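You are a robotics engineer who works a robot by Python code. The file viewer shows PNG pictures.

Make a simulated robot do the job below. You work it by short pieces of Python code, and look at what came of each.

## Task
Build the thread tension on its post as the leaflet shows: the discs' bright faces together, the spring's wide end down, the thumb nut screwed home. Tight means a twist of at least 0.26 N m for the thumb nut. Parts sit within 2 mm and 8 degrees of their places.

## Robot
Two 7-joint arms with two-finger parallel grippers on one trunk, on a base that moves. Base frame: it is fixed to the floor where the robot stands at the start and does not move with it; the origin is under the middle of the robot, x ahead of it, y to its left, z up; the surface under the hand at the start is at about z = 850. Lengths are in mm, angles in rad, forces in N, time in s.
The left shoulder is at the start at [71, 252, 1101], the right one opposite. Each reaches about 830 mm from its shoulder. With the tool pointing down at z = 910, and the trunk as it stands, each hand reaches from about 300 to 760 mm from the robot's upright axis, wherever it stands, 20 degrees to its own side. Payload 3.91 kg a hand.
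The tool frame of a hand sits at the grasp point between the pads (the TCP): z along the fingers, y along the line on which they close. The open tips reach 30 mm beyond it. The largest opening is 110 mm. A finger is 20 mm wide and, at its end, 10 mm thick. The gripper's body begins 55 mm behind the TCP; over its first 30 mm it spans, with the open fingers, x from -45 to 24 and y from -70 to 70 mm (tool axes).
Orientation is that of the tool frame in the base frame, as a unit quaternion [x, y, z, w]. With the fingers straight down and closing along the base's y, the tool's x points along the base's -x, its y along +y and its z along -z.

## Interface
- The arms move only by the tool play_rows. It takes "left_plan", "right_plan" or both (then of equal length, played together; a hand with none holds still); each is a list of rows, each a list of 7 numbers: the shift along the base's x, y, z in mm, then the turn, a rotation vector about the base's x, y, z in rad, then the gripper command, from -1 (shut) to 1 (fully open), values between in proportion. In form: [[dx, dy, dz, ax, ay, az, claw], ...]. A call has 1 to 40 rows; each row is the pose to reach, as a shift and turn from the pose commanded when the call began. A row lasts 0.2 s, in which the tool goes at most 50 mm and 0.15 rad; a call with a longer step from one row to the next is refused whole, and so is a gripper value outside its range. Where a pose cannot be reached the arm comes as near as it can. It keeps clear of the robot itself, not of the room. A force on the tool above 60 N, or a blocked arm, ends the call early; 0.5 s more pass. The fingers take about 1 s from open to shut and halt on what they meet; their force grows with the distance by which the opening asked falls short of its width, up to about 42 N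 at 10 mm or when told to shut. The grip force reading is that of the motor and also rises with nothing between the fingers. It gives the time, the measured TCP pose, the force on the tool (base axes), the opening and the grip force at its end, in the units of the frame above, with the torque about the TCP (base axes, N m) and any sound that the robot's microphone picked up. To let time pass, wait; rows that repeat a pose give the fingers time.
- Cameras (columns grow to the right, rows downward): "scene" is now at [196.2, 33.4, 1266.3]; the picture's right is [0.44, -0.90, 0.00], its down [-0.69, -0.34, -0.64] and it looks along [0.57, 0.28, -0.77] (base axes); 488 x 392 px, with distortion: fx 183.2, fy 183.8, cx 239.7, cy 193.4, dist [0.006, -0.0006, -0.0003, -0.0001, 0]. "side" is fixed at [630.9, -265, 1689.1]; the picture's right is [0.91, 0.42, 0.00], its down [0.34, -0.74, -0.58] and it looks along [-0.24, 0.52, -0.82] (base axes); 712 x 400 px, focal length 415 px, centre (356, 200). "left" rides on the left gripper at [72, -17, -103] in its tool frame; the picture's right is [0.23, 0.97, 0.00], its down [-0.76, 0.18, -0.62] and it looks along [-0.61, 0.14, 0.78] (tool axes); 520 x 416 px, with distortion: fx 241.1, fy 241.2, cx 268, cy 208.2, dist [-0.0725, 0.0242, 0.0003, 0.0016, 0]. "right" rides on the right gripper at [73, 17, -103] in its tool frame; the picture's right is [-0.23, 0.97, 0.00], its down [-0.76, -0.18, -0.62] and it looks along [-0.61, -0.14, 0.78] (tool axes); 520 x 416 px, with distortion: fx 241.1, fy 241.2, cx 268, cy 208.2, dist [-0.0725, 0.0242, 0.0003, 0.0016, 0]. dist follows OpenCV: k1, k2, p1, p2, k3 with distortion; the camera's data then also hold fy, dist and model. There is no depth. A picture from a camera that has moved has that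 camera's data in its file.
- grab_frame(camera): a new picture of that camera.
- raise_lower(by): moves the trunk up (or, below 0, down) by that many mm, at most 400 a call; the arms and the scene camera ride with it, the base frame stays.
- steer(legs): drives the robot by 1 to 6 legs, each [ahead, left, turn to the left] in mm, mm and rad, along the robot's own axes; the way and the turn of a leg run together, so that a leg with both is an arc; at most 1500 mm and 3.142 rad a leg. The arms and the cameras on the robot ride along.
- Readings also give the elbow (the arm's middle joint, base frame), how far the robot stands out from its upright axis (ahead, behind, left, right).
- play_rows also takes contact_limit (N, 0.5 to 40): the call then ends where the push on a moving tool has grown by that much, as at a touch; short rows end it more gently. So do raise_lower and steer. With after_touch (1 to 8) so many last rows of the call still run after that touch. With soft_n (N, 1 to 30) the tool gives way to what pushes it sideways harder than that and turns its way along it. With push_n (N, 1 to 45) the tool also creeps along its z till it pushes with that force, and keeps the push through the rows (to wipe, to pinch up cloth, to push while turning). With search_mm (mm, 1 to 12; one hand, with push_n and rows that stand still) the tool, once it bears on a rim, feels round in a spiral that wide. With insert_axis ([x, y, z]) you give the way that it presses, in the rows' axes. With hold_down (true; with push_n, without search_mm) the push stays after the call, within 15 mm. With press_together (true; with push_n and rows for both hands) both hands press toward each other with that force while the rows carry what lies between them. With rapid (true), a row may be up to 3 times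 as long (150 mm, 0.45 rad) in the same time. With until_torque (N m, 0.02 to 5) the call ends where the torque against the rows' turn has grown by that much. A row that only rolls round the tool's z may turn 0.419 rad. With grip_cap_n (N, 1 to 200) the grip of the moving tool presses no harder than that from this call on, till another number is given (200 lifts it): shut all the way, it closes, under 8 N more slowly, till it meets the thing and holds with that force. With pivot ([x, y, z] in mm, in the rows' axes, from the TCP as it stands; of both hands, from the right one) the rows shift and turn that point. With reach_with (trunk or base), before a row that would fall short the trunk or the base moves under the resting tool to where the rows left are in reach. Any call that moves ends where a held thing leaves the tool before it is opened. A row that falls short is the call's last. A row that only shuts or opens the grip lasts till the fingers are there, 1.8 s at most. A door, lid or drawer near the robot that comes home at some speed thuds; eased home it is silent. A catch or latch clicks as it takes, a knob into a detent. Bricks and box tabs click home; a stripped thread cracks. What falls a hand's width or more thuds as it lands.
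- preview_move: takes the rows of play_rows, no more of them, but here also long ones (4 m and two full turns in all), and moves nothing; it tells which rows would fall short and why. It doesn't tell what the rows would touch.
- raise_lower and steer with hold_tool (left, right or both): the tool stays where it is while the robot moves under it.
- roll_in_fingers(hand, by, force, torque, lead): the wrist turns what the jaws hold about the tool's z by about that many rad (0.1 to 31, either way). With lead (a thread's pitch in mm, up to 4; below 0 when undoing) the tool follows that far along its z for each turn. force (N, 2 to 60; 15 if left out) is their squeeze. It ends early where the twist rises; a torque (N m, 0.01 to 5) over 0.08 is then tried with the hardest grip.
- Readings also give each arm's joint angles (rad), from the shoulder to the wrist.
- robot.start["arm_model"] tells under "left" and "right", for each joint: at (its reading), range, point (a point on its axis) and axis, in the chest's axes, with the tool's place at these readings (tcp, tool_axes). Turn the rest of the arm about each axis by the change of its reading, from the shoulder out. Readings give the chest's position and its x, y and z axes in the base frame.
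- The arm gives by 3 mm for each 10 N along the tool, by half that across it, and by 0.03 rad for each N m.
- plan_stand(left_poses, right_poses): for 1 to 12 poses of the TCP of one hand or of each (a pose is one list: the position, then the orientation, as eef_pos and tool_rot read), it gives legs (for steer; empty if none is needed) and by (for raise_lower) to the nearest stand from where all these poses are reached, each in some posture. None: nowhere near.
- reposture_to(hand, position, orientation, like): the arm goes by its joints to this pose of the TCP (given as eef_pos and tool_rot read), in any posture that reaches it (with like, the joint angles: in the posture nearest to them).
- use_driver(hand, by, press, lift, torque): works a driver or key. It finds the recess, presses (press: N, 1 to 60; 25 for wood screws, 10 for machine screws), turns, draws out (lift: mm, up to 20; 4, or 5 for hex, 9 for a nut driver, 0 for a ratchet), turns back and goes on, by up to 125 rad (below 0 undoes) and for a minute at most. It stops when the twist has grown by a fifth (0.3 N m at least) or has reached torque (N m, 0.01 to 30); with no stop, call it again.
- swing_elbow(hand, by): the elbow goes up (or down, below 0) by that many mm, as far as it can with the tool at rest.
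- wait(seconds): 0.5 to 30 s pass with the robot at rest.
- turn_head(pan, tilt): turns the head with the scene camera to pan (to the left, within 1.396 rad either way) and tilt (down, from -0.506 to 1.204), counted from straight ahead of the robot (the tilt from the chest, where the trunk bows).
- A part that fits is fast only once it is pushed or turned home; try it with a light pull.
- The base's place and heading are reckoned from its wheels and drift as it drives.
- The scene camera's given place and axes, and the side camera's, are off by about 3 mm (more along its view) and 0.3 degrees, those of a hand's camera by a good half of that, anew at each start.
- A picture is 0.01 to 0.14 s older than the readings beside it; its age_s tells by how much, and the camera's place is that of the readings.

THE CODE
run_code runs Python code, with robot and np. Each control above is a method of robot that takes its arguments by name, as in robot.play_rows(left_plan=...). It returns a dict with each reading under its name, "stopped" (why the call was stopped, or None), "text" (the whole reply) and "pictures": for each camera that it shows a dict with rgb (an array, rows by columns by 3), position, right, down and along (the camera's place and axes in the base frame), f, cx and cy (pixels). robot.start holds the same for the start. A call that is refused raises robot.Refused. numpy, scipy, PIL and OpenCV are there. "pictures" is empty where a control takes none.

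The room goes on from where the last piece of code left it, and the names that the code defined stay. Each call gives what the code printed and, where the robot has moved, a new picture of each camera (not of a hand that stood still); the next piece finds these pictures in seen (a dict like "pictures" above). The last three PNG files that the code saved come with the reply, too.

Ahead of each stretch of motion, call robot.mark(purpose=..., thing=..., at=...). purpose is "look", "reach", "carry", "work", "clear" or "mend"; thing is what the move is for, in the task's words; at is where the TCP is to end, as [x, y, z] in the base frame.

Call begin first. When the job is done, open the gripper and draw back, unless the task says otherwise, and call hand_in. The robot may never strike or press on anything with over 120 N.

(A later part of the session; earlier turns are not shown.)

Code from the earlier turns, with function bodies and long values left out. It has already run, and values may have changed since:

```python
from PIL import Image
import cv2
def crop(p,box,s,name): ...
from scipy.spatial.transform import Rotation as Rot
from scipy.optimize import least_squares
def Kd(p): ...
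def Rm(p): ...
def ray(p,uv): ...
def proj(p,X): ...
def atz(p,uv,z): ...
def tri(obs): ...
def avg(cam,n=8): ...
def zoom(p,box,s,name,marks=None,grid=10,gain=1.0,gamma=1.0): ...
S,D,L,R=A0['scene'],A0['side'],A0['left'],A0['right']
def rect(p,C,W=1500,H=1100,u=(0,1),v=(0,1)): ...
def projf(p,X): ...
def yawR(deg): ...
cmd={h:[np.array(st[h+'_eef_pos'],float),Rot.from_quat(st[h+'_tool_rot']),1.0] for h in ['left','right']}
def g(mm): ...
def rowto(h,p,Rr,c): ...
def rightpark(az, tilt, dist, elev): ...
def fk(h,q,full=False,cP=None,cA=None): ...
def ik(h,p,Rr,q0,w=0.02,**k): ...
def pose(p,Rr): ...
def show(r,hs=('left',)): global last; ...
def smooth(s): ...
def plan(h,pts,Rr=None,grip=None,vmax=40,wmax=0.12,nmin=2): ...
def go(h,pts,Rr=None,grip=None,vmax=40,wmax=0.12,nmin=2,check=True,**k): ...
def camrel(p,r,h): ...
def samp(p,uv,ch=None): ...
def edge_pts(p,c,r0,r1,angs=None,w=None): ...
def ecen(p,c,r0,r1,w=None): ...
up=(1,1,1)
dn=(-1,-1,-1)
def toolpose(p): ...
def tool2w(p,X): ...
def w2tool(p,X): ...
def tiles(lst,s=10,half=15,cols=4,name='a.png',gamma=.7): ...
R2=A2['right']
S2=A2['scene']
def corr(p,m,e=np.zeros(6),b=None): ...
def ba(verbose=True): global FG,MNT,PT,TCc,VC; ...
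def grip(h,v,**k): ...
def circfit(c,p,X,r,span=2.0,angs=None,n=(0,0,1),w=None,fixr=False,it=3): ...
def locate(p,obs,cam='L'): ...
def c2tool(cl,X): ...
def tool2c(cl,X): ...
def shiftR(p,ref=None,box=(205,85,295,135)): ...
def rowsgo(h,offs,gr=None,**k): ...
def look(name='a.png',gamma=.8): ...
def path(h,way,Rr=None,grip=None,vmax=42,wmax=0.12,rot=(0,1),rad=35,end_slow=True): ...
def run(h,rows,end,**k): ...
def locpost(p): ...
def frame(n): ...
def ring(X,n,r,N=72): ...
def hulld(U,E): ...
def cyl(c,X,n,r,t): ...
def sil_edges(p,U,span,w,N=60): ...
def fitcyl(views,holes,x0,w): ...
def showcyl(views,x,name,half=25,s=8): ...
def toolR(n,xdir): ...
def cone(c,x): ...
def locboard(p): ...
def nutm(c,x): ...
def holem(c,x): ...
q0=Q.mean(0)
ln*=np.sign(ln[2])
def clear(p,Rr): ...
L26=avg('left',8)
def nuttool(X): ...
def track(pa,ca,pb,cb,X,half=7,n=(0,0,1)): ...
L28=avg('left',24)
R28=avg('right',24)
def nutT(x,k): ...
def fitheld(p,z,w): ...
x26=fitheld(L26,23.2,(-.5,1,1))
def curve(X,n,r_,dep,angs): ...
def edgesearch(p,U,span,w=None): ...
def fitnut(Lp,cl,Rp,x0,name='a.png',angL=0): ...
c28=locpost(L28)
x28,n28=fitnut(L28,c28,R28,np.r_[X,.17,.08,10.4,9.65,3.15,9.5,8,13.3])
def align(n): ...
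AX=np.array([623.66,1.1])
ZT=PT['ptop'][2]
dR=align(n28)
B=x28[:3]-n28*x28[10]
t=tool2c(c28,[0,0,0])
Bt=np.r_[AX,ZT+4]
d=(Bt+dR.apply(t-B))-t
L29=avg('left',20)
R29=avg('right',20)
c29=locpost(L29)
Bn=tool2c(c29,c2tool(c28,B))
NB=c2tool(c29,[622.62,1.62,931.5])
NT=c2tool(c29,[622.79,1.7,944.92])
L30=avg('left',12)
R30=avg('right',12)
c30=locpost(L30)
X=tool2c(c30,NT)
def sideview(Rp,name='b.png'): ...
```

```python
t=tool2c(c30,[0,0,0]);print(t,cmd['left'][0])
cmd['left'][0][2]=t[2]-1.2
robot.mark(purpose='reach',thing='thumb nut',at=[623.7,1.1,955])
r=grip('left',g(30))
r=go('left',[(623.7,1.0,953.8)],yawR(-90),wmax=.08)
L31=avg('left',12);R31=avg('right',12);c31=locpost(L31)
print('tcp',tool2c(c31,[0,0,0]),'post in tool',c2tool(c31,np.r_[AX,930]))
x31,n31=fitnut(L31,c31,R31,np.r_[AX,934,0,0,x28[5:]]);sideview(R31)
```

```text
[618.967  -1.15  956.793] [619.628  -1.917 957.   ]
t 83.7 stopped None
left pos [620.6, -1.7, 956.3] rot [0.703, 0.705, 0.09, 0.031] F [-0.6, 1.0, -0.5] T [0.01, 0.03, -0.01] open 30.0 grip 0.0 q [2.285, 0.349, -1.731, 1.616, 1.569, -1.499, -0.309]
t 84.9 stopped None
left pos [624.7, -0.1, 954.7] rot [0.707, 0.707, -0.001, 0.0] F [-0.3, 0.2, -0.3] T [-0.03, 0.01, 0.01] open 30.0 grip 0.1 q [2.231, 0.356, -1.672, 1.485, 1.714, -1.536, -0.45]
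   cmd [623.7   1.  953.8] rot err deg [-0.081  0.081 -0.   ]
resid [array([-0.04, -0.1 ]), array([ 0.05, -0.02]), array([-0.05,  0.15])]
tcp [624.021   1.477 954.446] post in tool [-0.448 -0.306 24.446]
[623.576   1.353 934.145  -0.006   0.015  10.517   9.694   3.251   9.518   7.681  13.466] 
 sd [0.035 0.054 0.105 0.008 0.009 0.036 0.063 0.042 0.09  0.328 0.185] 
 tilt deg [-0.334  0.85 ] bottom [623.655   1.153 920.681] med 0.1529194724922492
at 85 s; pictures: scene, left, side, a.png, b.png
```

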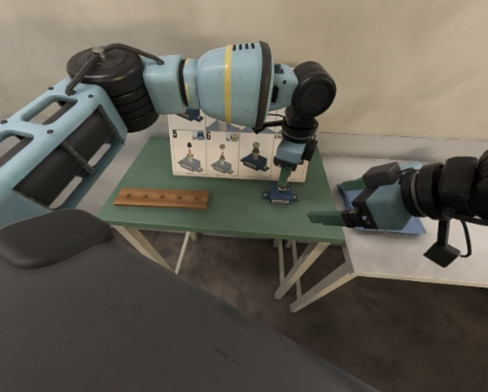

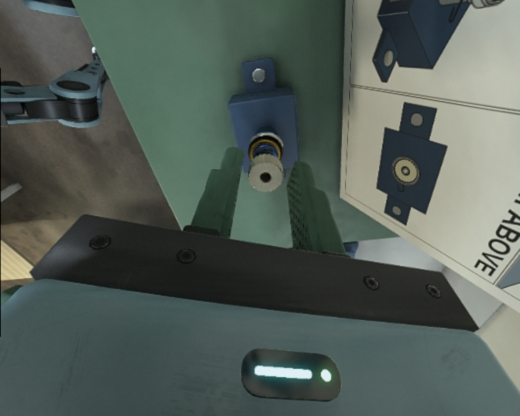

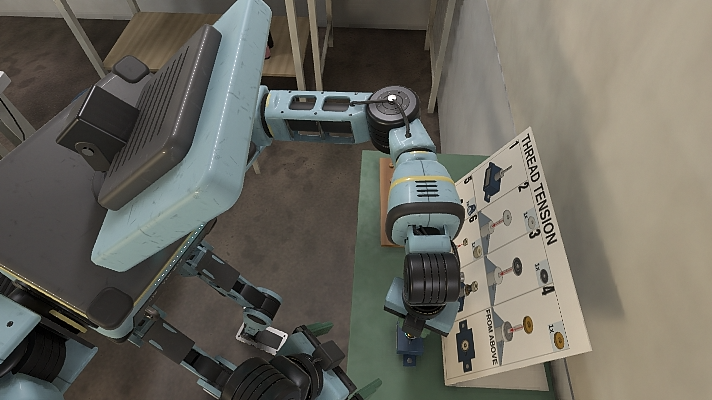

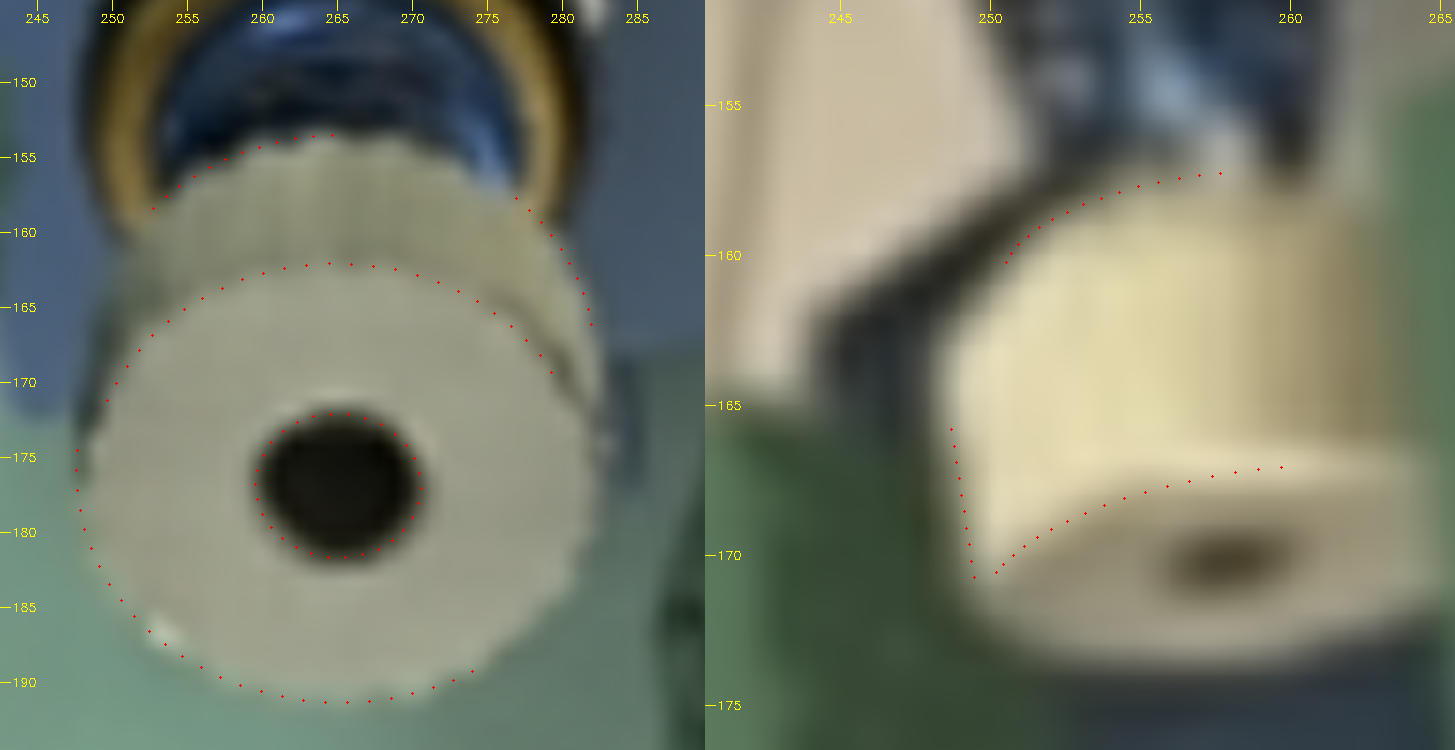

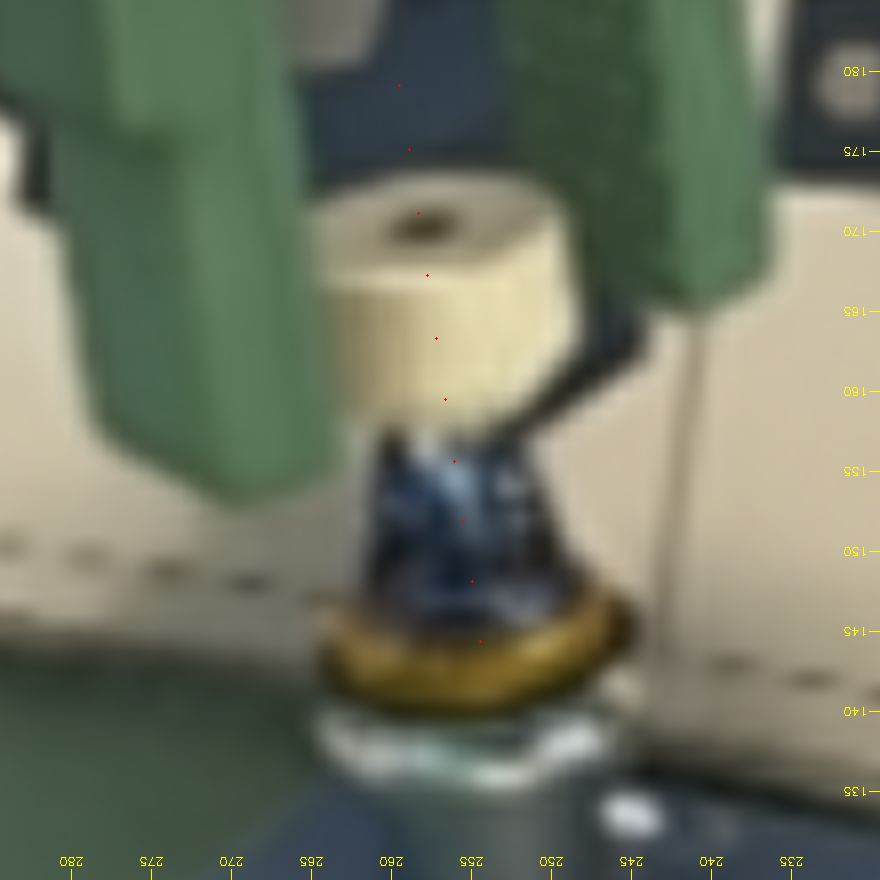

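```python
robot.mark(purpose='work',thing='thumb nut',at=[623.7,1.0,951])
r=robot.roll_in_fingers(hand='left',by=22,force=15,torque=0.34,lead=1.0);print(r['text']);last=r
L32=avg('left',8);R32=avg('right',8);sideview(R32)
```

```text
t: 137.9
left_eef_pos: [624.1, 1.0, 951.8]
left_tool_rot: [0.714, 0.7, -0.005, -0.003]
left_wrist_force: [0.4, 0.4, 0.0]
left_mean force: [-0.32, 0.26, -0.38]
left_wrist_torque: [0.0, 0.01, 0.02]
left_opening: 32.3
left_finger_force: 0.1
left_joint angles: [1.806, 0.269, -1.054, 1.477, 1.253, -1.97, -0.511]
left_elbow: [463.7, 240.2, 1033.3]
right_eef_pos: [541.2, -120.1, 1005.3]
right_tool_rot: [-0.512, 0.789, 0.187, 0.285]
right_wrist_force: [-0.2, -0.9, 0.7]
right_mean force: [-0.08, -0.08, 0.18]
right_wrist_torque: [0.02, 0.0, 0.0]
right_opening: 110.1
right_finger_force: 0.1
right_joint angles: [1.995, 0.719, -1.326, 2.133, -1.712, 1.093, -2.852]
right_elbow: [411.9, -523.6, 1091.4]
trunk travel left (down, up): [-371.0, 143.0]
robot x, y, heading: [74.4, -74.3, -0.007]
stands out: [607.0, 301.0, 392.0, 519.0]
chest position: [126.7, -75.4, 1115.9]
chest axes: [[0.8723, -0.0014, -0.4889], [0.0016, 1.0, 0.0], [0.4889, -0.0008, 0.8723]]
head pan, tilt: [0.452, 0.881]
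fingers rolled: 21.991
strokes: 9
at 138 s; pictures: scene, left, side, b.png
```

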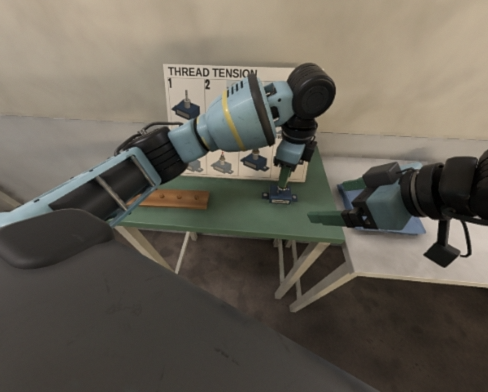

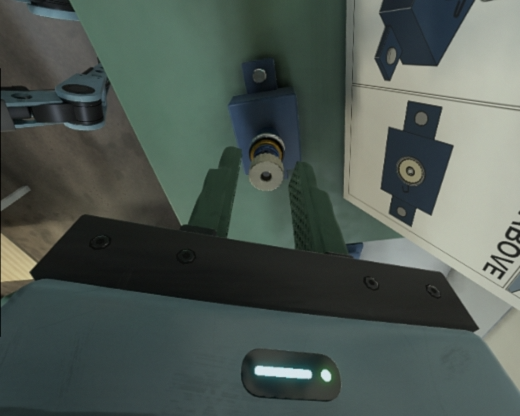

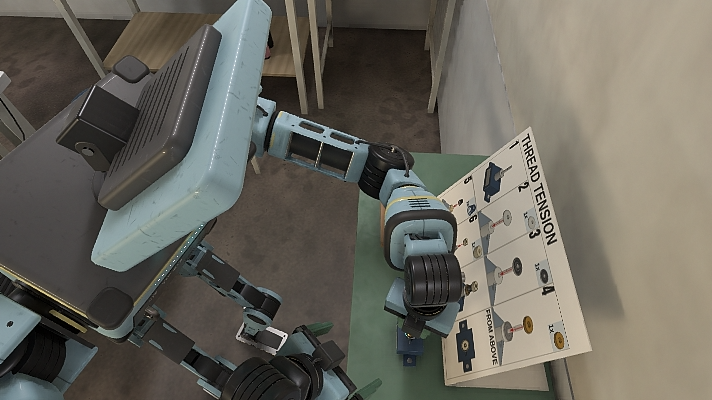

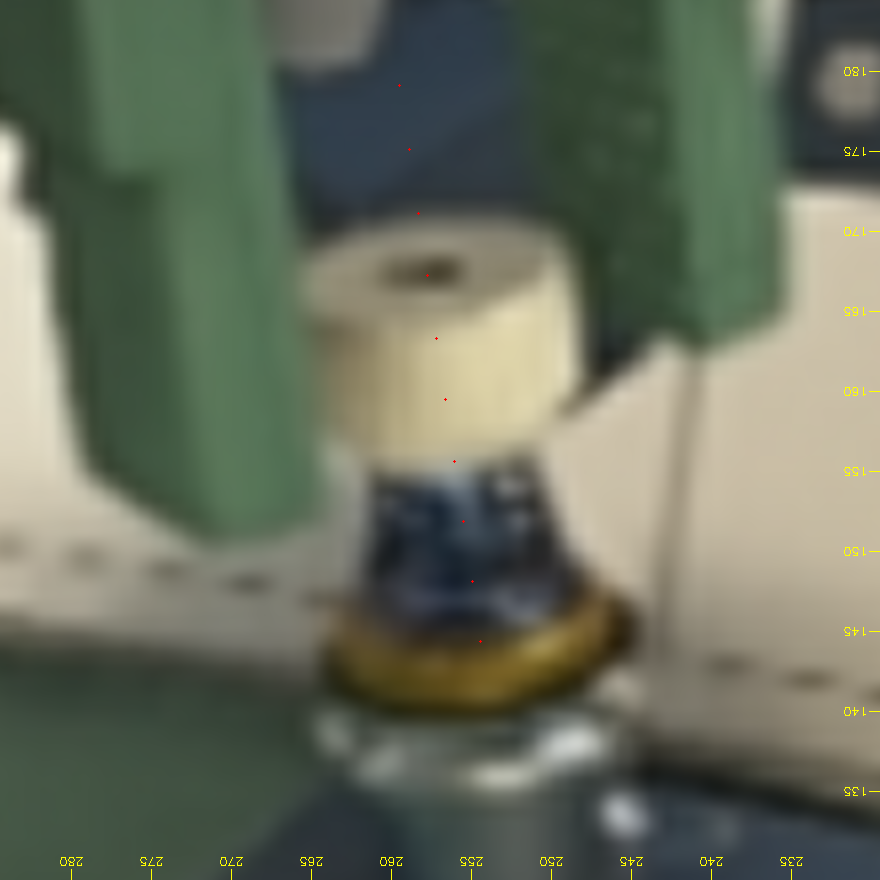

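```python
c32=locpost(L32);print('tcp',tool2c(c32,[0,0,0]),'post in tool',c2tool(c32,np.r_[AX,927]))
x32,n32=fitnut(L32,c32,R32,np.r_[AX,930.7,0,0,x28[5:]])
r=robot.roll_in_fingers(hand='left',by=19,force=15,torque=0.34,lead=1.0);print(r['text']);last=r
L33=avg('left',8);R33=avg('right',8);sideview(R33)
```

```text
resid [array([0.  , 0.07]), array([ 0.11, -0.02]), array([-0.08, -0.01])]
tcp [623.632   1.273 951.749] post in tool [-0.143  0.309 24.747]
[623.308   1.138 930.471  -0.016   0.033  10.593   9.653   3.297   9.52    6.243  13.524] 
 sd [0.036 0.059 0.11  0.008 0.008 0.034 0.048 0.043 0.09  0.504 0.228] 
 tilt deg [-0.927  1.869] bottom [623.526   0.697 916.956] med 0.1785966392652146
t: 164.8
left_eef_pos: [625.0, 0.1, 951.9]
left_tool_rot: [0.288, 0.958, 0.001, -0.006]
left_wrist_force: [0.4, -0.3, -0.1]
left_mean force: [-0.1, -0.07, 0.02]
left_wrist_torque: [-0.05, -0.01, 0.02]
left_opening: 32.3
left_finger_force: 0.1
left_joint angles: [1.772, 0.244, -1.0, 1.475, 1.196, -2.018, 0.478]
left_elbow: [463.1, 232.4, 1020.8]
right_eef_pos: [541.2, -120.1, 1005.3]
right_tool_rot: [-0.512, 0.789, 0.187, 0.285]
right_wrist_force: [-0.9, 0.0, -0.3]
right_mean force: [0.27, 0.08, 0.2]
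right_wrist_torque: [-0.03, -0.02, -0.03]
right_opening: 110.1
right_finger_force: 0.0
right_joint angles: [1.995, 0.719, -1.326, 2.133, -1.712, 1.093, -2.852]
right_elbow: [411.9, -523.6, 1091.4]
trunk travel left (down, up): [-371.0, 143.0]
robot x, y, heading: [74.4, -74.3, -0.007]
stands out: [602.0, 301.0, 385.0, 519.0]
chest position: [126.7, -75.4, 1115.9]
chest axes: [[0.8723, -0.0014, -0.4889], [0.0016, 1.0, 0.0], [0.4889, -0.0008, 0.8723]]
head pan, tilt: [0.452, 0.881]
fingers rolled: 3.979
strokes: 6
stopped: it turns too hard, or the strokes slip, at about 0.31 N m
at 165 s; pictures: scene, left, side, a.png, b.png
```

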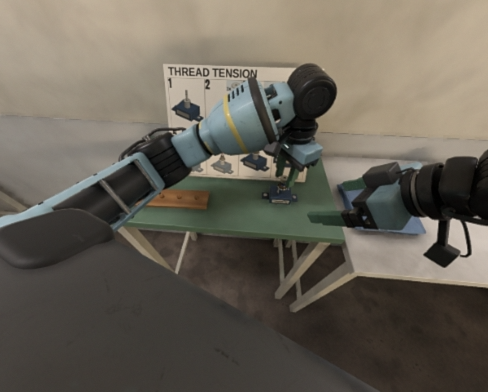

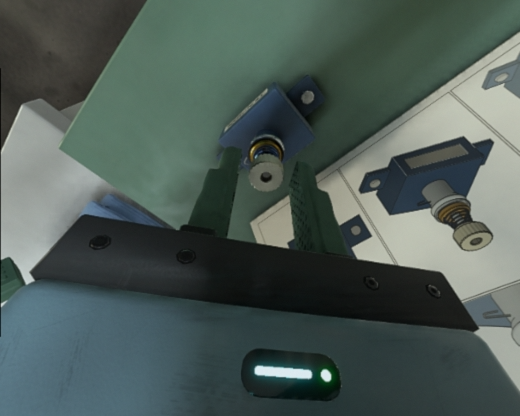

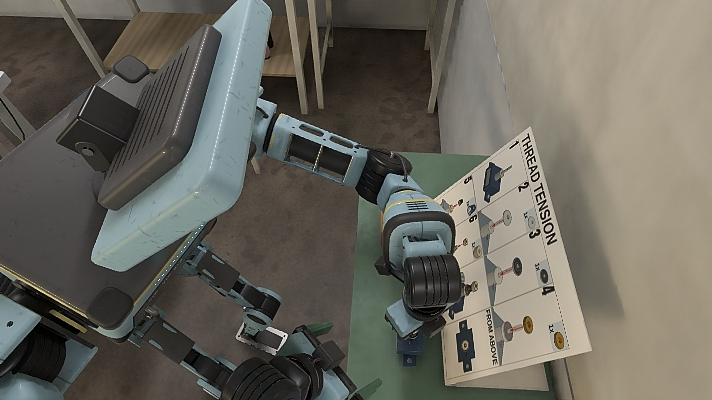

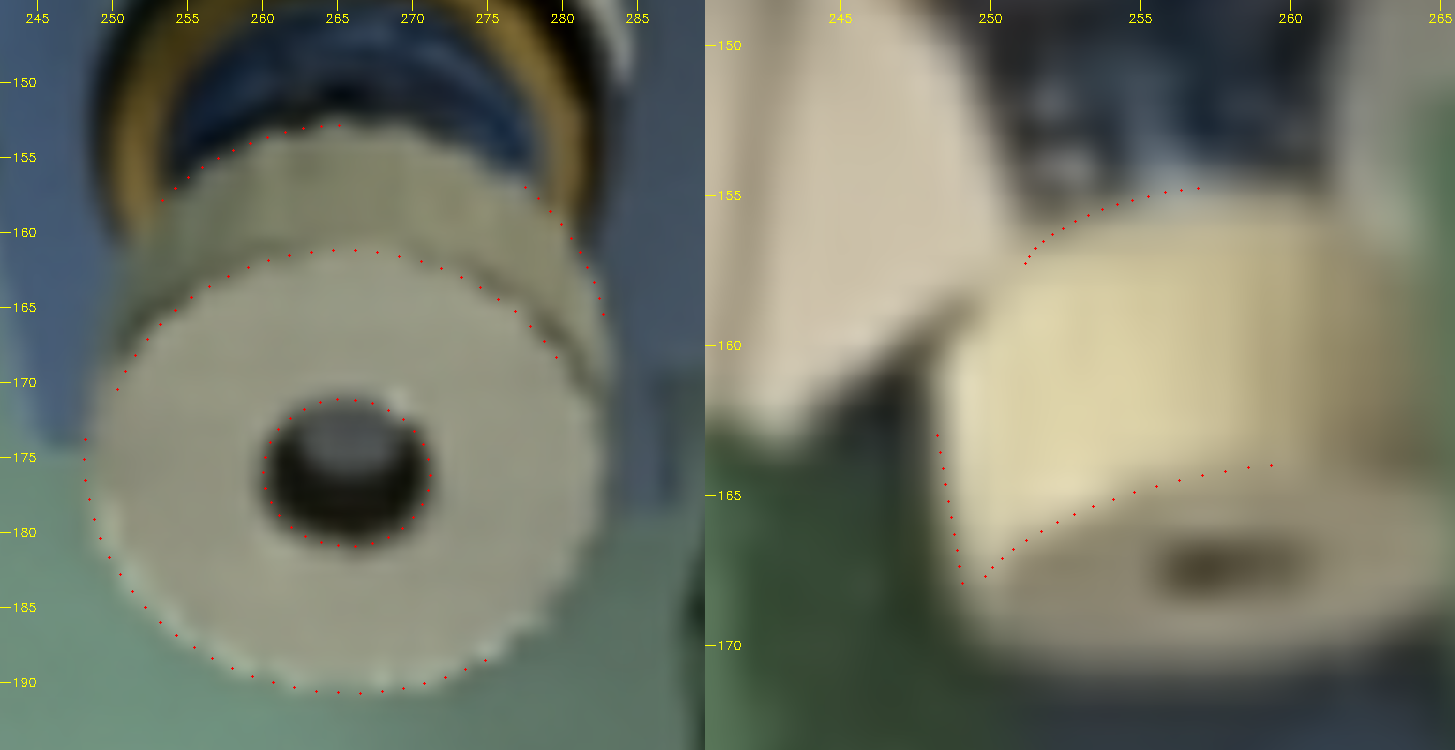

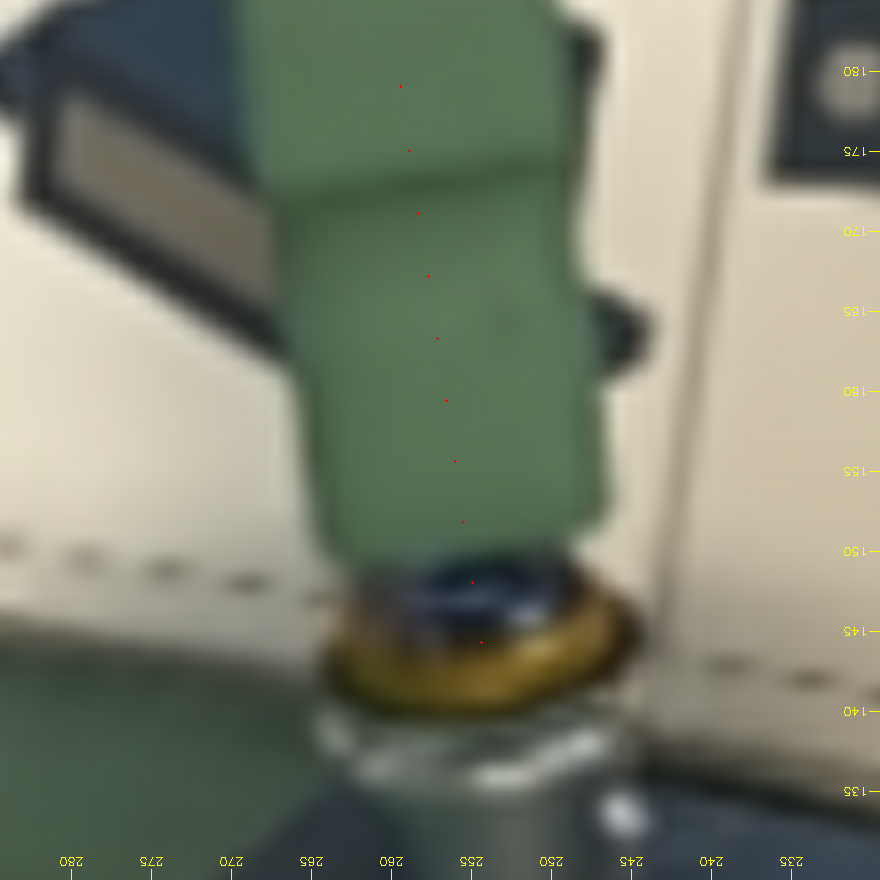

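```python
i1=zoom(L33,(235,120,300,200),10,None,gamma=.8)[::-1,::-1];i2=zoom(L33,(415,175,500,255),10,None,gamma=.8)[::-1,::-1]
Image.fromarray(np.hstack([i1,i2])).save('a.png')
def meanT(n=12):
    T=[]
    for i in range(n):
        f=robot.grab_frame(camera='left')
        if 'left_wrist_torque' not in f: return None
        T.append(f['left_wrist_torque'])
    return np.mean(T,0),np.std(T,0)
print(meanT())
rows=[[0,0,0,0,0,-0.02*i,-1] for i in range(1,26)]
print(robot.preview_move(left_plan=rows)['text'])
robot.mark(purpose='work',thing='thumb nut',at=[623.7,1.0,951])
r=grip('left',-1,grip_cap_n=36)
r=robot.play_rows(left_plan=rows,until_torque=0.35);print(r['text']);last=r
print(meanT())
```

```text
None
every row is in reach
t 166.2 stopped None
left pos [625.0, 0.0, 951.9] rot [0.288, 0.958, 0.001, -0.006] F [-0.3, 0.4, -0.2] T [-0.01, 0.03, 0.0] open 19.4 grip 32.4 q [1.77, 0.244, -1.0, 1.477, 1.196, -2.018, 0.478]
t: 169.4
left_eef_pos: [625.0, -0.1, 951.9]
left_tool_rot: [0.347, 0.938, 0.001, -0.006]
left_wrist_force: [0.8, 0.3, -0.2]
left_wrist_torque: [0.07, -0.16, -0.06]
left_opening: 19.3
left_finger_force: 32.6
left_joint angles: [1.897, 0.305, -1.192, 1.477, 1.361, -1.88, 0.4]
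left_elbow: [468.4, 248.3, 1056.3]
right_eef_pos: [541.0, -120.1, 1005.0]
right_tool_rot: [-0.512, 0.789, 0.187, 0.285]
right_wrist_force: [0.4, 0.1, 0.6]
right_wrist_torque: [-0.02, -0.02, 0.0]
right_opening: 110.1
right_finger_force: 0.0
right_joint angles: [1.997, 0.719, -1.325, 2.135, -1.71, 1.094, -2.852]
right_elbow: [411.4, -521.8, 1093.1]
left joints allow a turn about the tool's z of: [3.316, -2.618]
trunk travel left (down, up): [-371.0, 143.0]
robot x, y, heading: [74.4, -74.3, -0.007]
stands out: [605.0, 301.0, 401.0, 519.0]
chest position: [126.7, -74.7, 1115.7]
chest axes: [[0.8718, -0.0014, -0.4899], [0.0016, 1.0, 0.0], [0.4899, -0.0008, 0.8718]]
head pan, tilt: [0.452, 0.881]
stopped in row 8 (left hand): the torque grew by the amount asked; the commanded pose is now the measured one
None
at 169 s; pictures: scene, left, side, a.png
```

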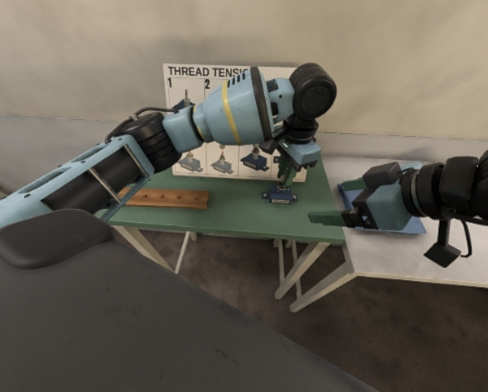

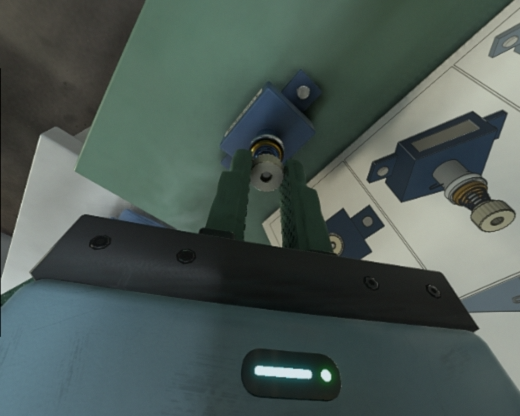

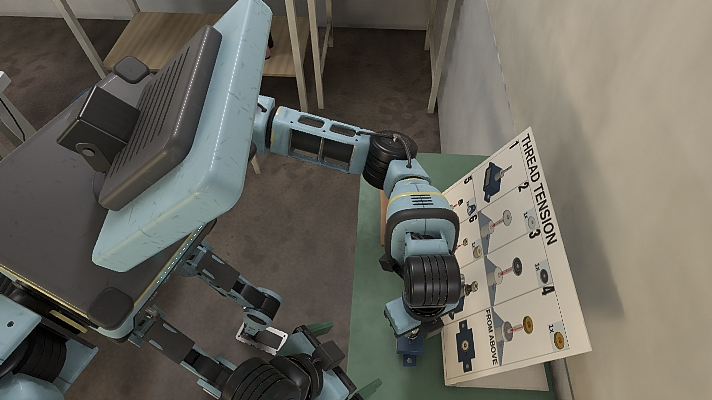

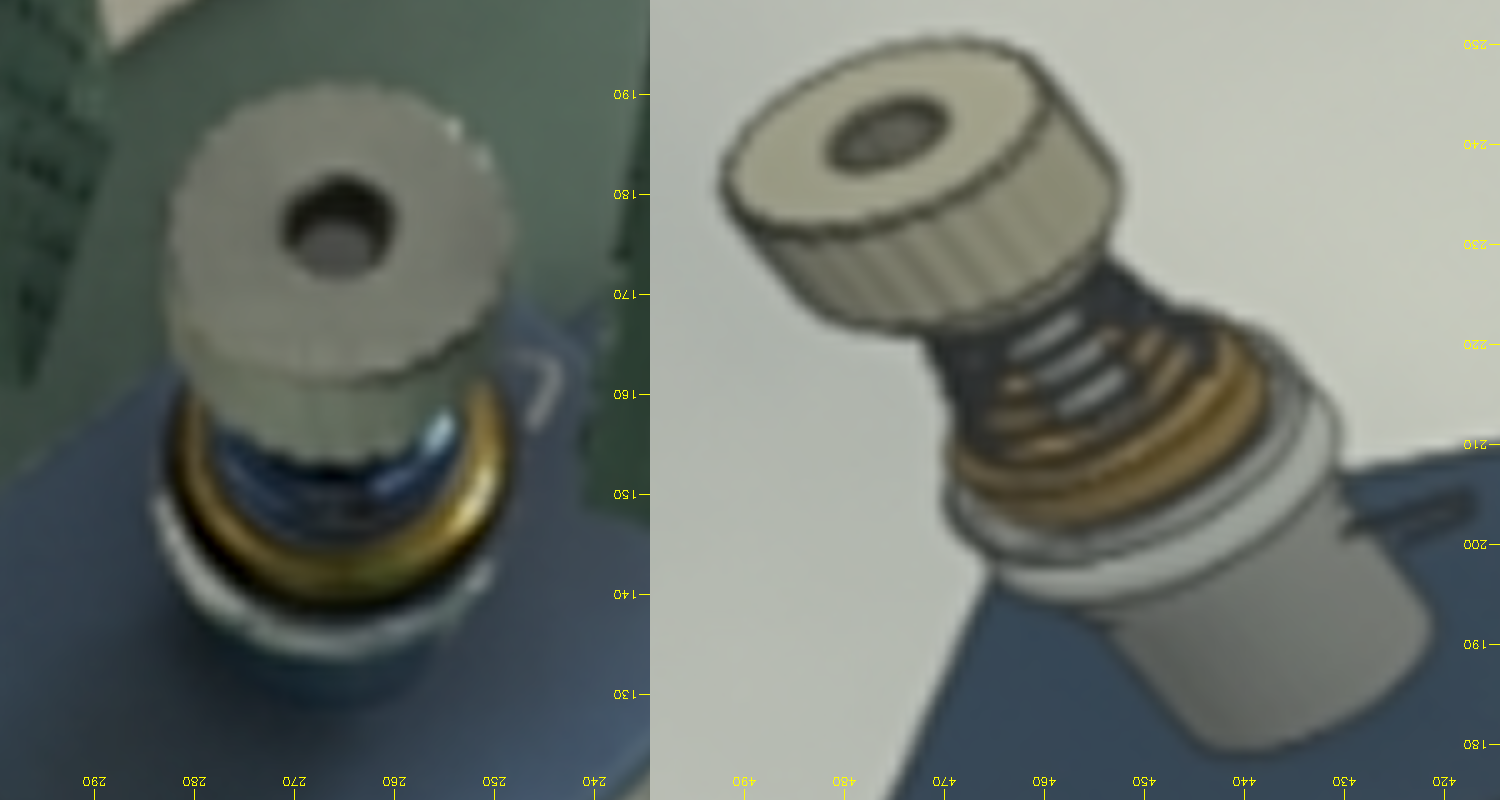

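```python
L34=avg('left',12)
c=corr(L34,MNT['L']);obs=[(k,ecen(L34,projf(c,PT[k])[0],a,b,dn)[0]) for k,(a,b) in(('scrL',(4,11)),('lfA',(2,8)))]
c34=locate(L34,obs);print([(projf(c34,PT[k])[0]-u).round(2) for k,u in obs])
ex=np.cross([0,0,1],ln);ex/=np.linalg.norm(ex);ey=np.cross(ln,ex);print(ex,ey)
o,d_=ray(c34,(465,188));X0=o+d_*((q0-o)@ln)/(d_@ln)
sc=12;uu,vv=np.meshgrid((np.arange(1080)-540)/sc,(480-np.arange(1140))/sc)
m=projf(c34,(X0+uu[...,None]*ex+vv[...,None]*ey).reshape(-1,3)).reshape(*uu.shape,2).astype(np.float32)
im=cv2.remap(L34['rgb'],m[...,0],m[...,1],cv2.INTER_CUBIC);im=(255*(im/255)**.7).astype(np.uint8)
for y in range(0,1140,50): cv2.putText(im,str(y),(12,y+4),0,.45,(255,0,0),1);cv2.line(im,(0,y),(10,y),(255,0,0),1)
Image.fromarray(im).save('a.png')
h=ecen(L34,(265.5,176.5),3,9,up);o,d_=ray(c34,h[0]);s_=((AX-o[:2])@d_[:2])/(d_[:2]@d_[:2]);print('nut top',o+d_*s_)
print('block top corner',tri([(VC['L7'],np.array((233.7,93.3))),(VC['R7'],np.array((281.5,119.8)))]),tri([(VC['L7'],np.array((296.3,149.2))),(VC['R7'],np.array((221.7,130.3)))]))
```

```text
[array([-0.09, -0.1 ]), array([0.11, 0.1 ])]
[ 0.377 -0.926  0.   ] [0.474 0.193 0.859]
nut top [623.621   1.026 929.735]
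block top corner (array([590.722,  19.357, 873.788]), [array([0., 0.]), array([ 0., -0.])]) (array([656.976, -17.355, 872.781]), [array([0.1, 0.1]), array([ 0.1, -0. ])])
at 169 s; pictures: a.png
```

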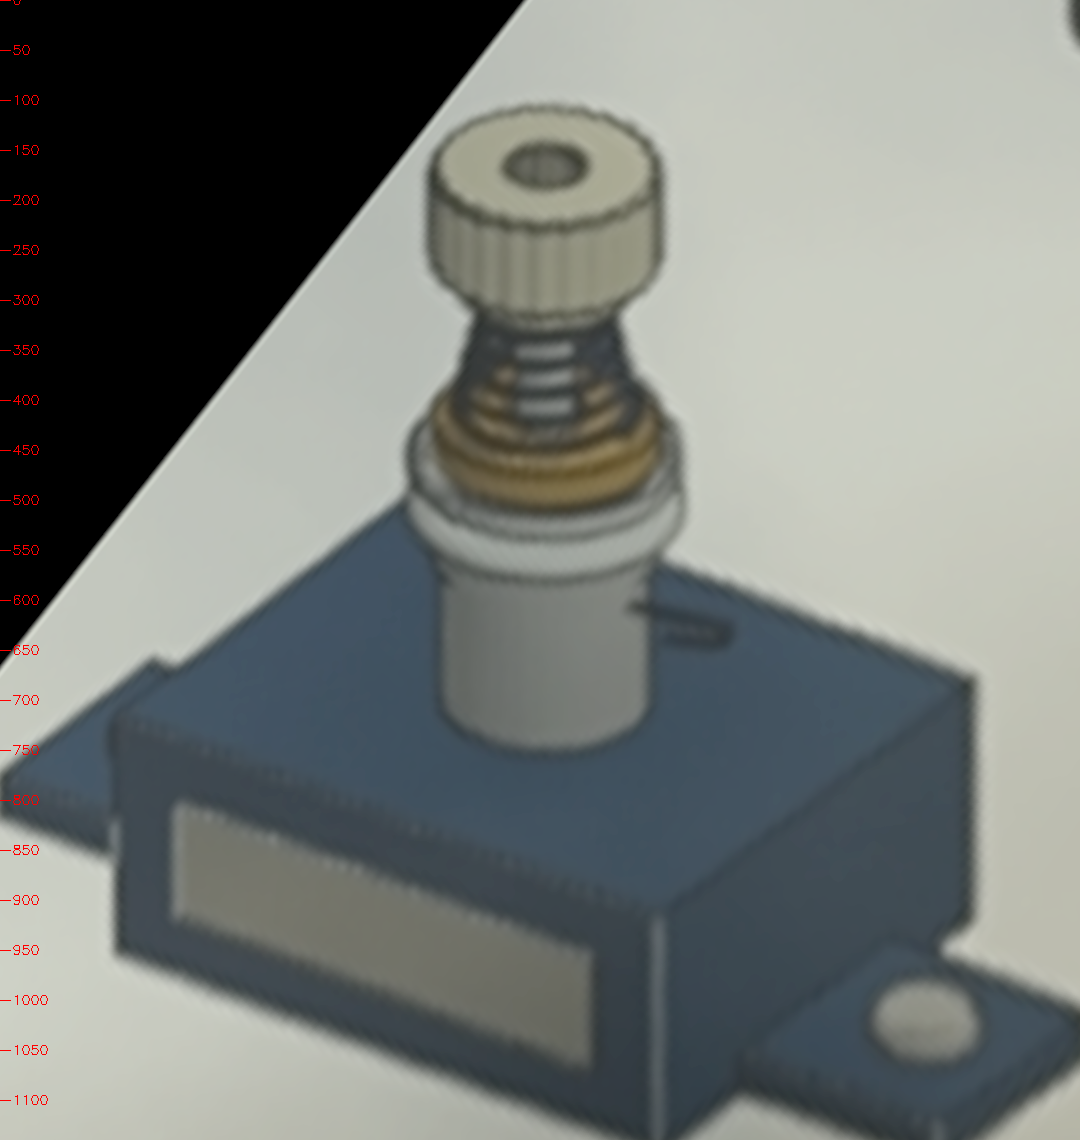

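```python
cmd['left'][0]=np.array(last['left_eef_pos'],float);cmd['left'][1]=Rot.from_quat(last['left_tool_rot'])
p0=cmd['left'][0];goal=[560,90,1040]
rows,end=path('left',[p0+[0,0,55],goal],grip=1.0)
print(robot.preview_move(left_plan=rows)['text'])
robot.mark(purpose='clear',thing='thumb nut',at=goal)
r=grip('left',g(40))
r=run('left',rows,end)
L35=avg('left',12);R35=avg('right',16);D35=avg('side',6)
cr=VC['R7'];sh=shiftR(R35)
M=np.vstack([ring(np.r_[AX,z],[0,0,1],r_,36) for z,r_ in((894.8,12),(900.3,12),(905,8.8),(929.8,10.3))])
Image.fromarray(np.hstack([zoom(R35,(233,122,278,177),15,None,grid=0,marks=mk)[::-1,::-1] for mk in(None,projf(cr,M)+sh)])).save('a.png')
Image.fromarray(np.hstack([zoom(p,(345,115,605,400),2.5,None,grid=0) for p in(D,D35)])).save('b.png')
print('leaflet shift px',shiftR(D35,D,(470,290,570,380)),'board',shiftR(D35,D,(372,150,412,172)))
```

```text
every row is in reach
t 169.9 stopped None
left pos [625.0, -0.1, 951.9] rot [0.347, 0.938, 0.001, -0.006] F [-0.1, -0.3, -0.1] T [-0.02, 0.0, -0.01] open 40.5 grip 0.1 q [1.897, 0.305, -1.192, 1.477, 1.361, -1.88, 0.4]
t 171.9 stopped None
left pos [559.9, 89.8, 1038.1] rot [0.346, 0.938, 0.001, -0.005] F [-0.3, 0.3, -0.5] T [0.0, -0.01, 0.02] open 110.0 grip 0.1 q [2.286, 0.66, -1.464, 1.815, 1.791, -1.763, 0.48]
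   cmd [ 560.   90. 1040.] rot err deg [-0.039 -0.108  0.107] []
Traceback (most recent call last):
  File "code60", line 14, in <module>
    print('leaflet shift px',shiftR(D35,D,(470,290,570,380)),'board',shiftR(D35,D,(372,150,412,172)))
                                                                     ~~~~~~^^^^^^^^^^^^^^^^^^^^^^^^^
  File "code23", line 5, in shiftR
    W=np.array([[1,0,x0],[0,1,y0]],np.float32);cc,W=cv2.findTransformECC(a,b,W,cv2.MOTION_TRANSLATION,(3,100,1e-6),None,3)
                                                    ~~~~~~~~~~~~~~~~~~~~^^^^^^^^^^^^^^^^^^^^^^^^^^^^^^^^^^^^^^^^^^^^^^^^^^
cv2.error: OpenCV(4.12.0) /io/opencv/modules/video/src/ecc.cpp:589: error: (-7:Iterations do not converge) The algorithm stopped before its convergence. The correlation is going to be minimized. Images may be uncorrelated or non-overlapped in function 'findTransformECC'
at 172 s; pictures: scene, left, side, a.png, b.png
```

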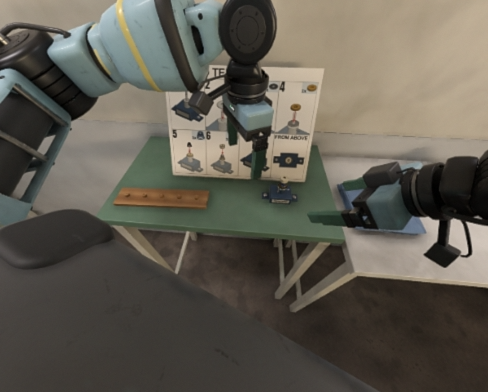

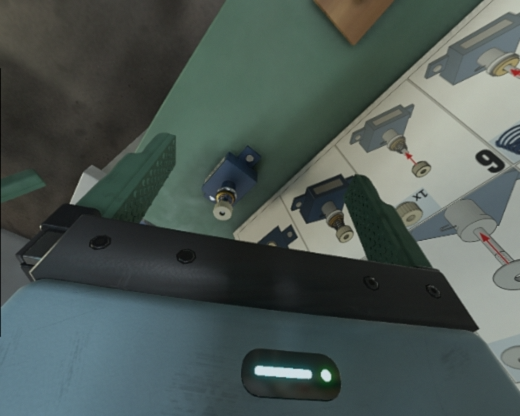

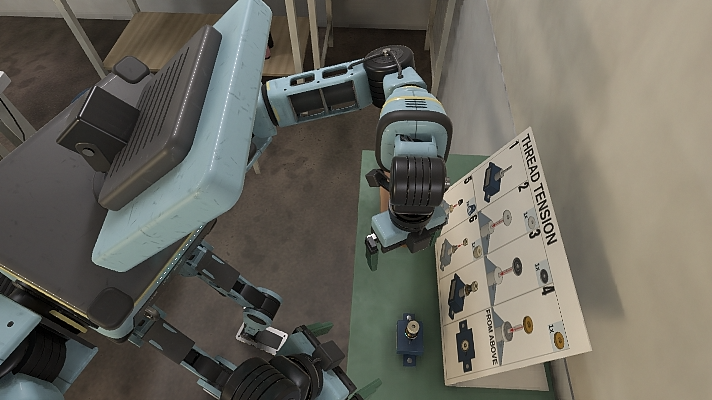

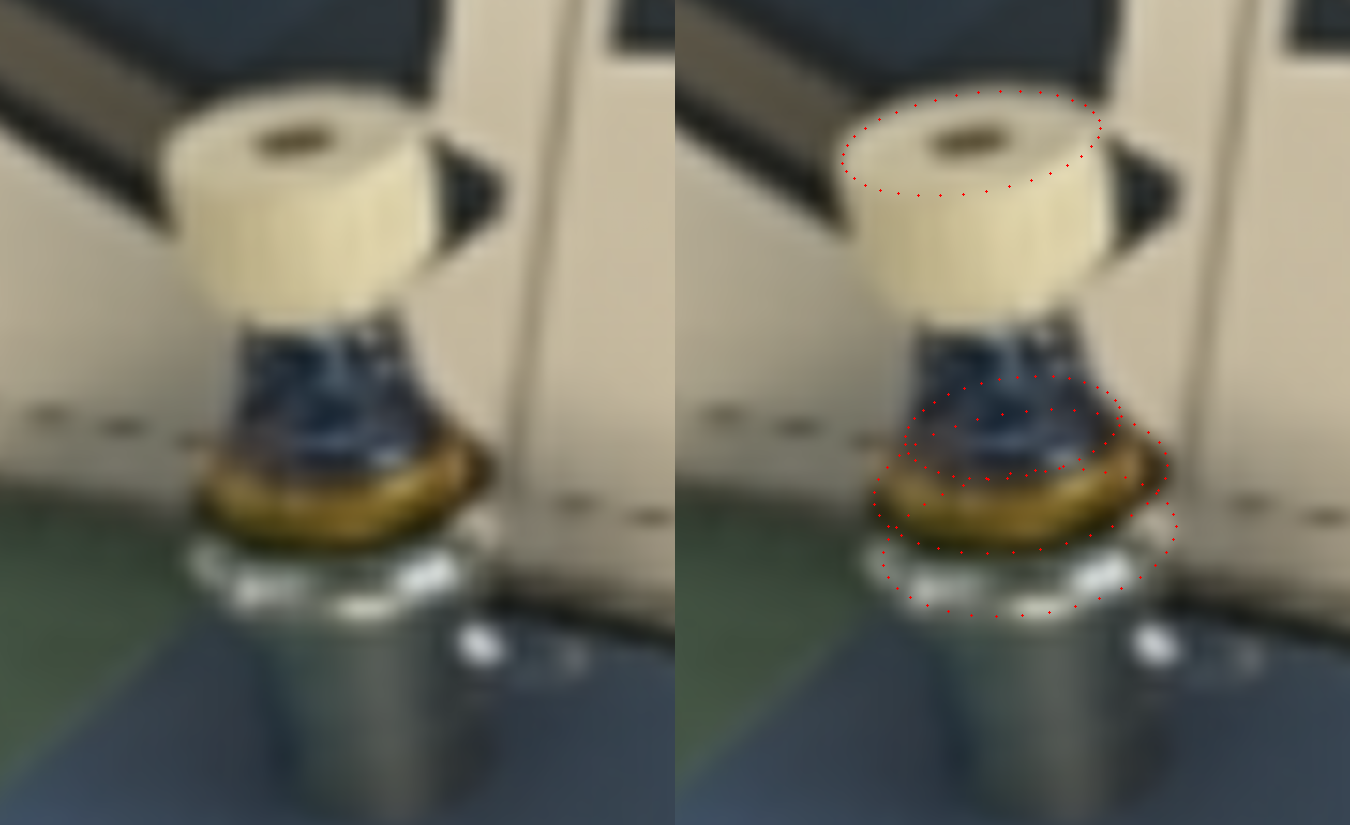

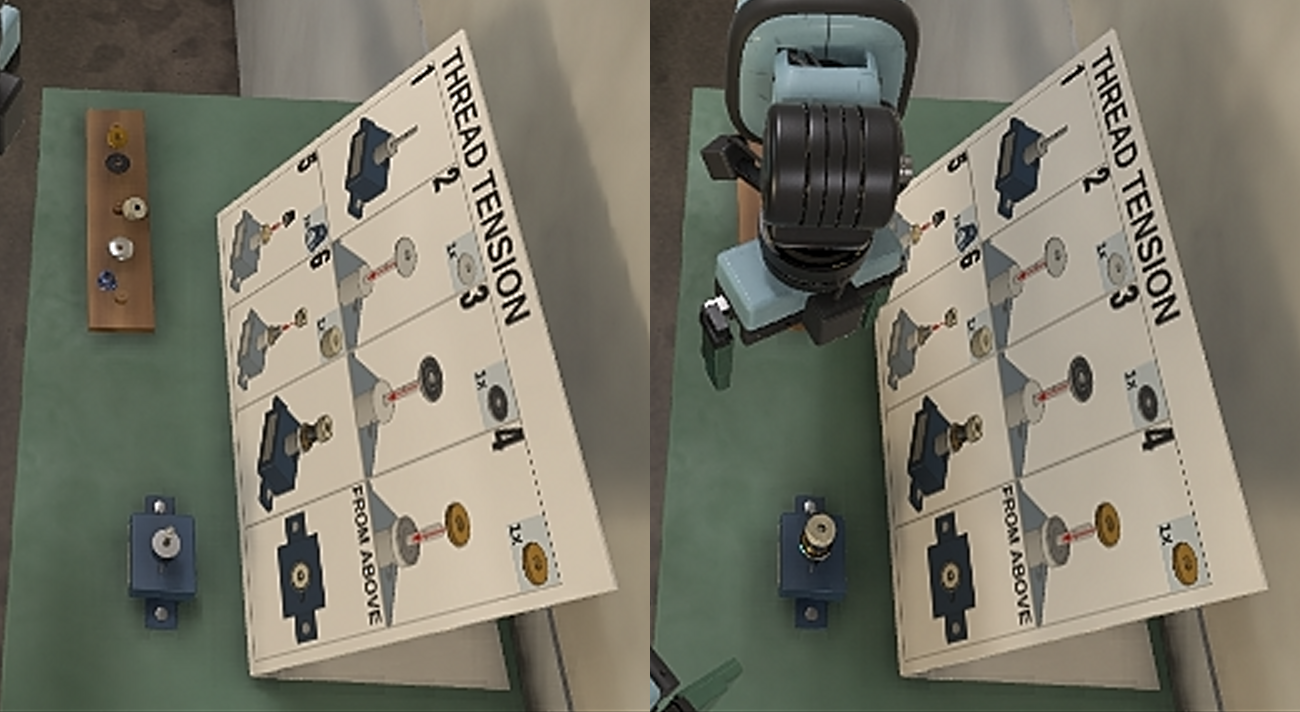

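```python
S35=avg('scene',8)
Image.fromarray(np.vstack([zoom(p,(105,175,305,215),7,None) for p in(S2,S35)])).save('a.png')
Image.fromarray(np.hstack([zoom(p,(360,105,455,160),7,None) for p in(R2,R35)])).save('b.png')
print(shiftR(R35,R2,(365,110,400,128)),shiftR(R35,R2,(205,85,295,120)))
```

```text
[0.293 0.442] [-0.183 -0.195]
at 172 s; pictures: a.png, b.png
```

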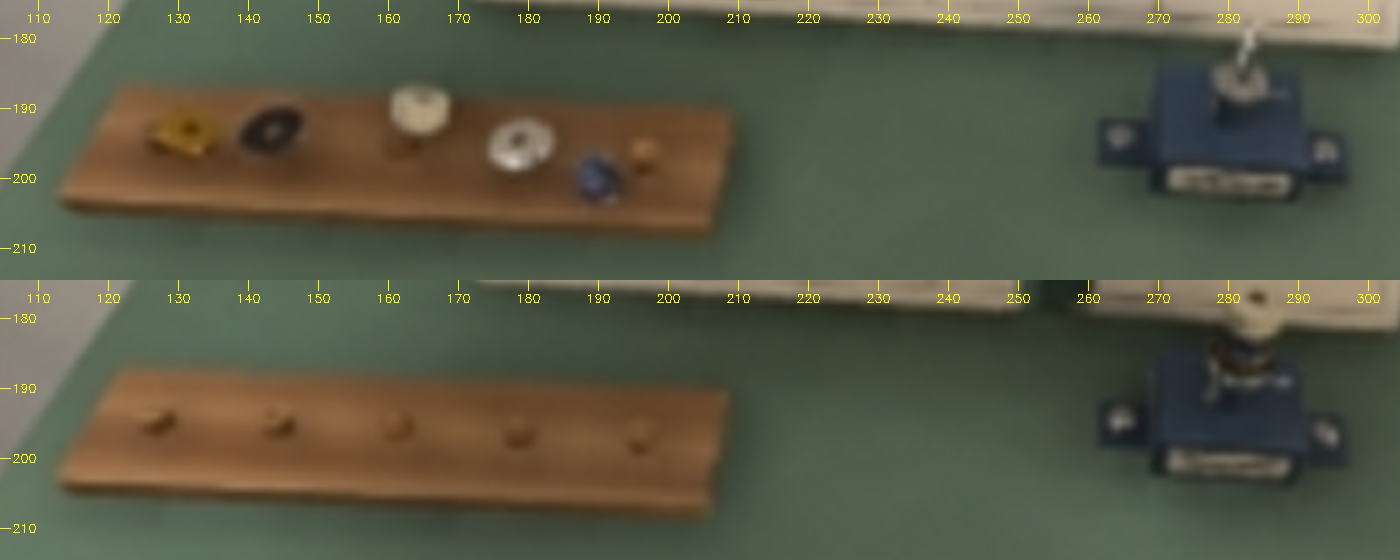

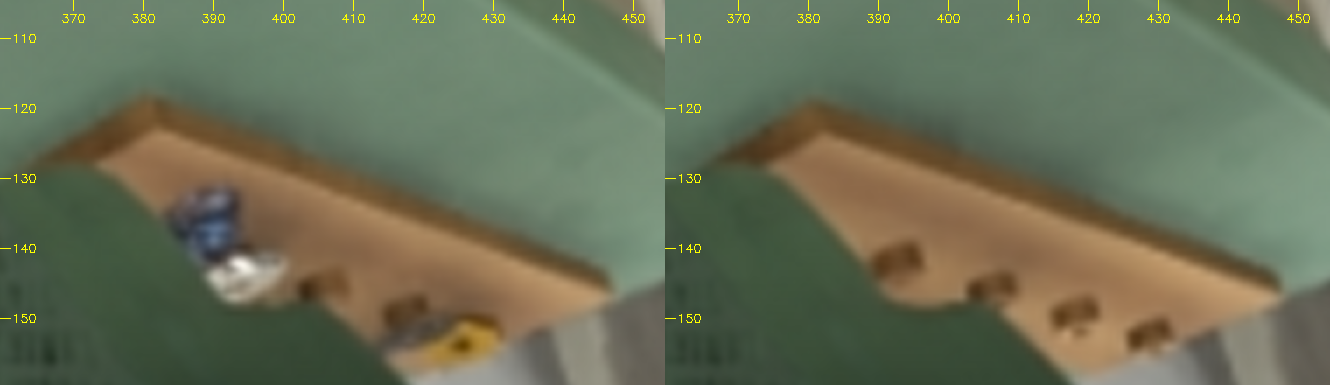

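Request:
hand_in()

```text
Handed in.
```

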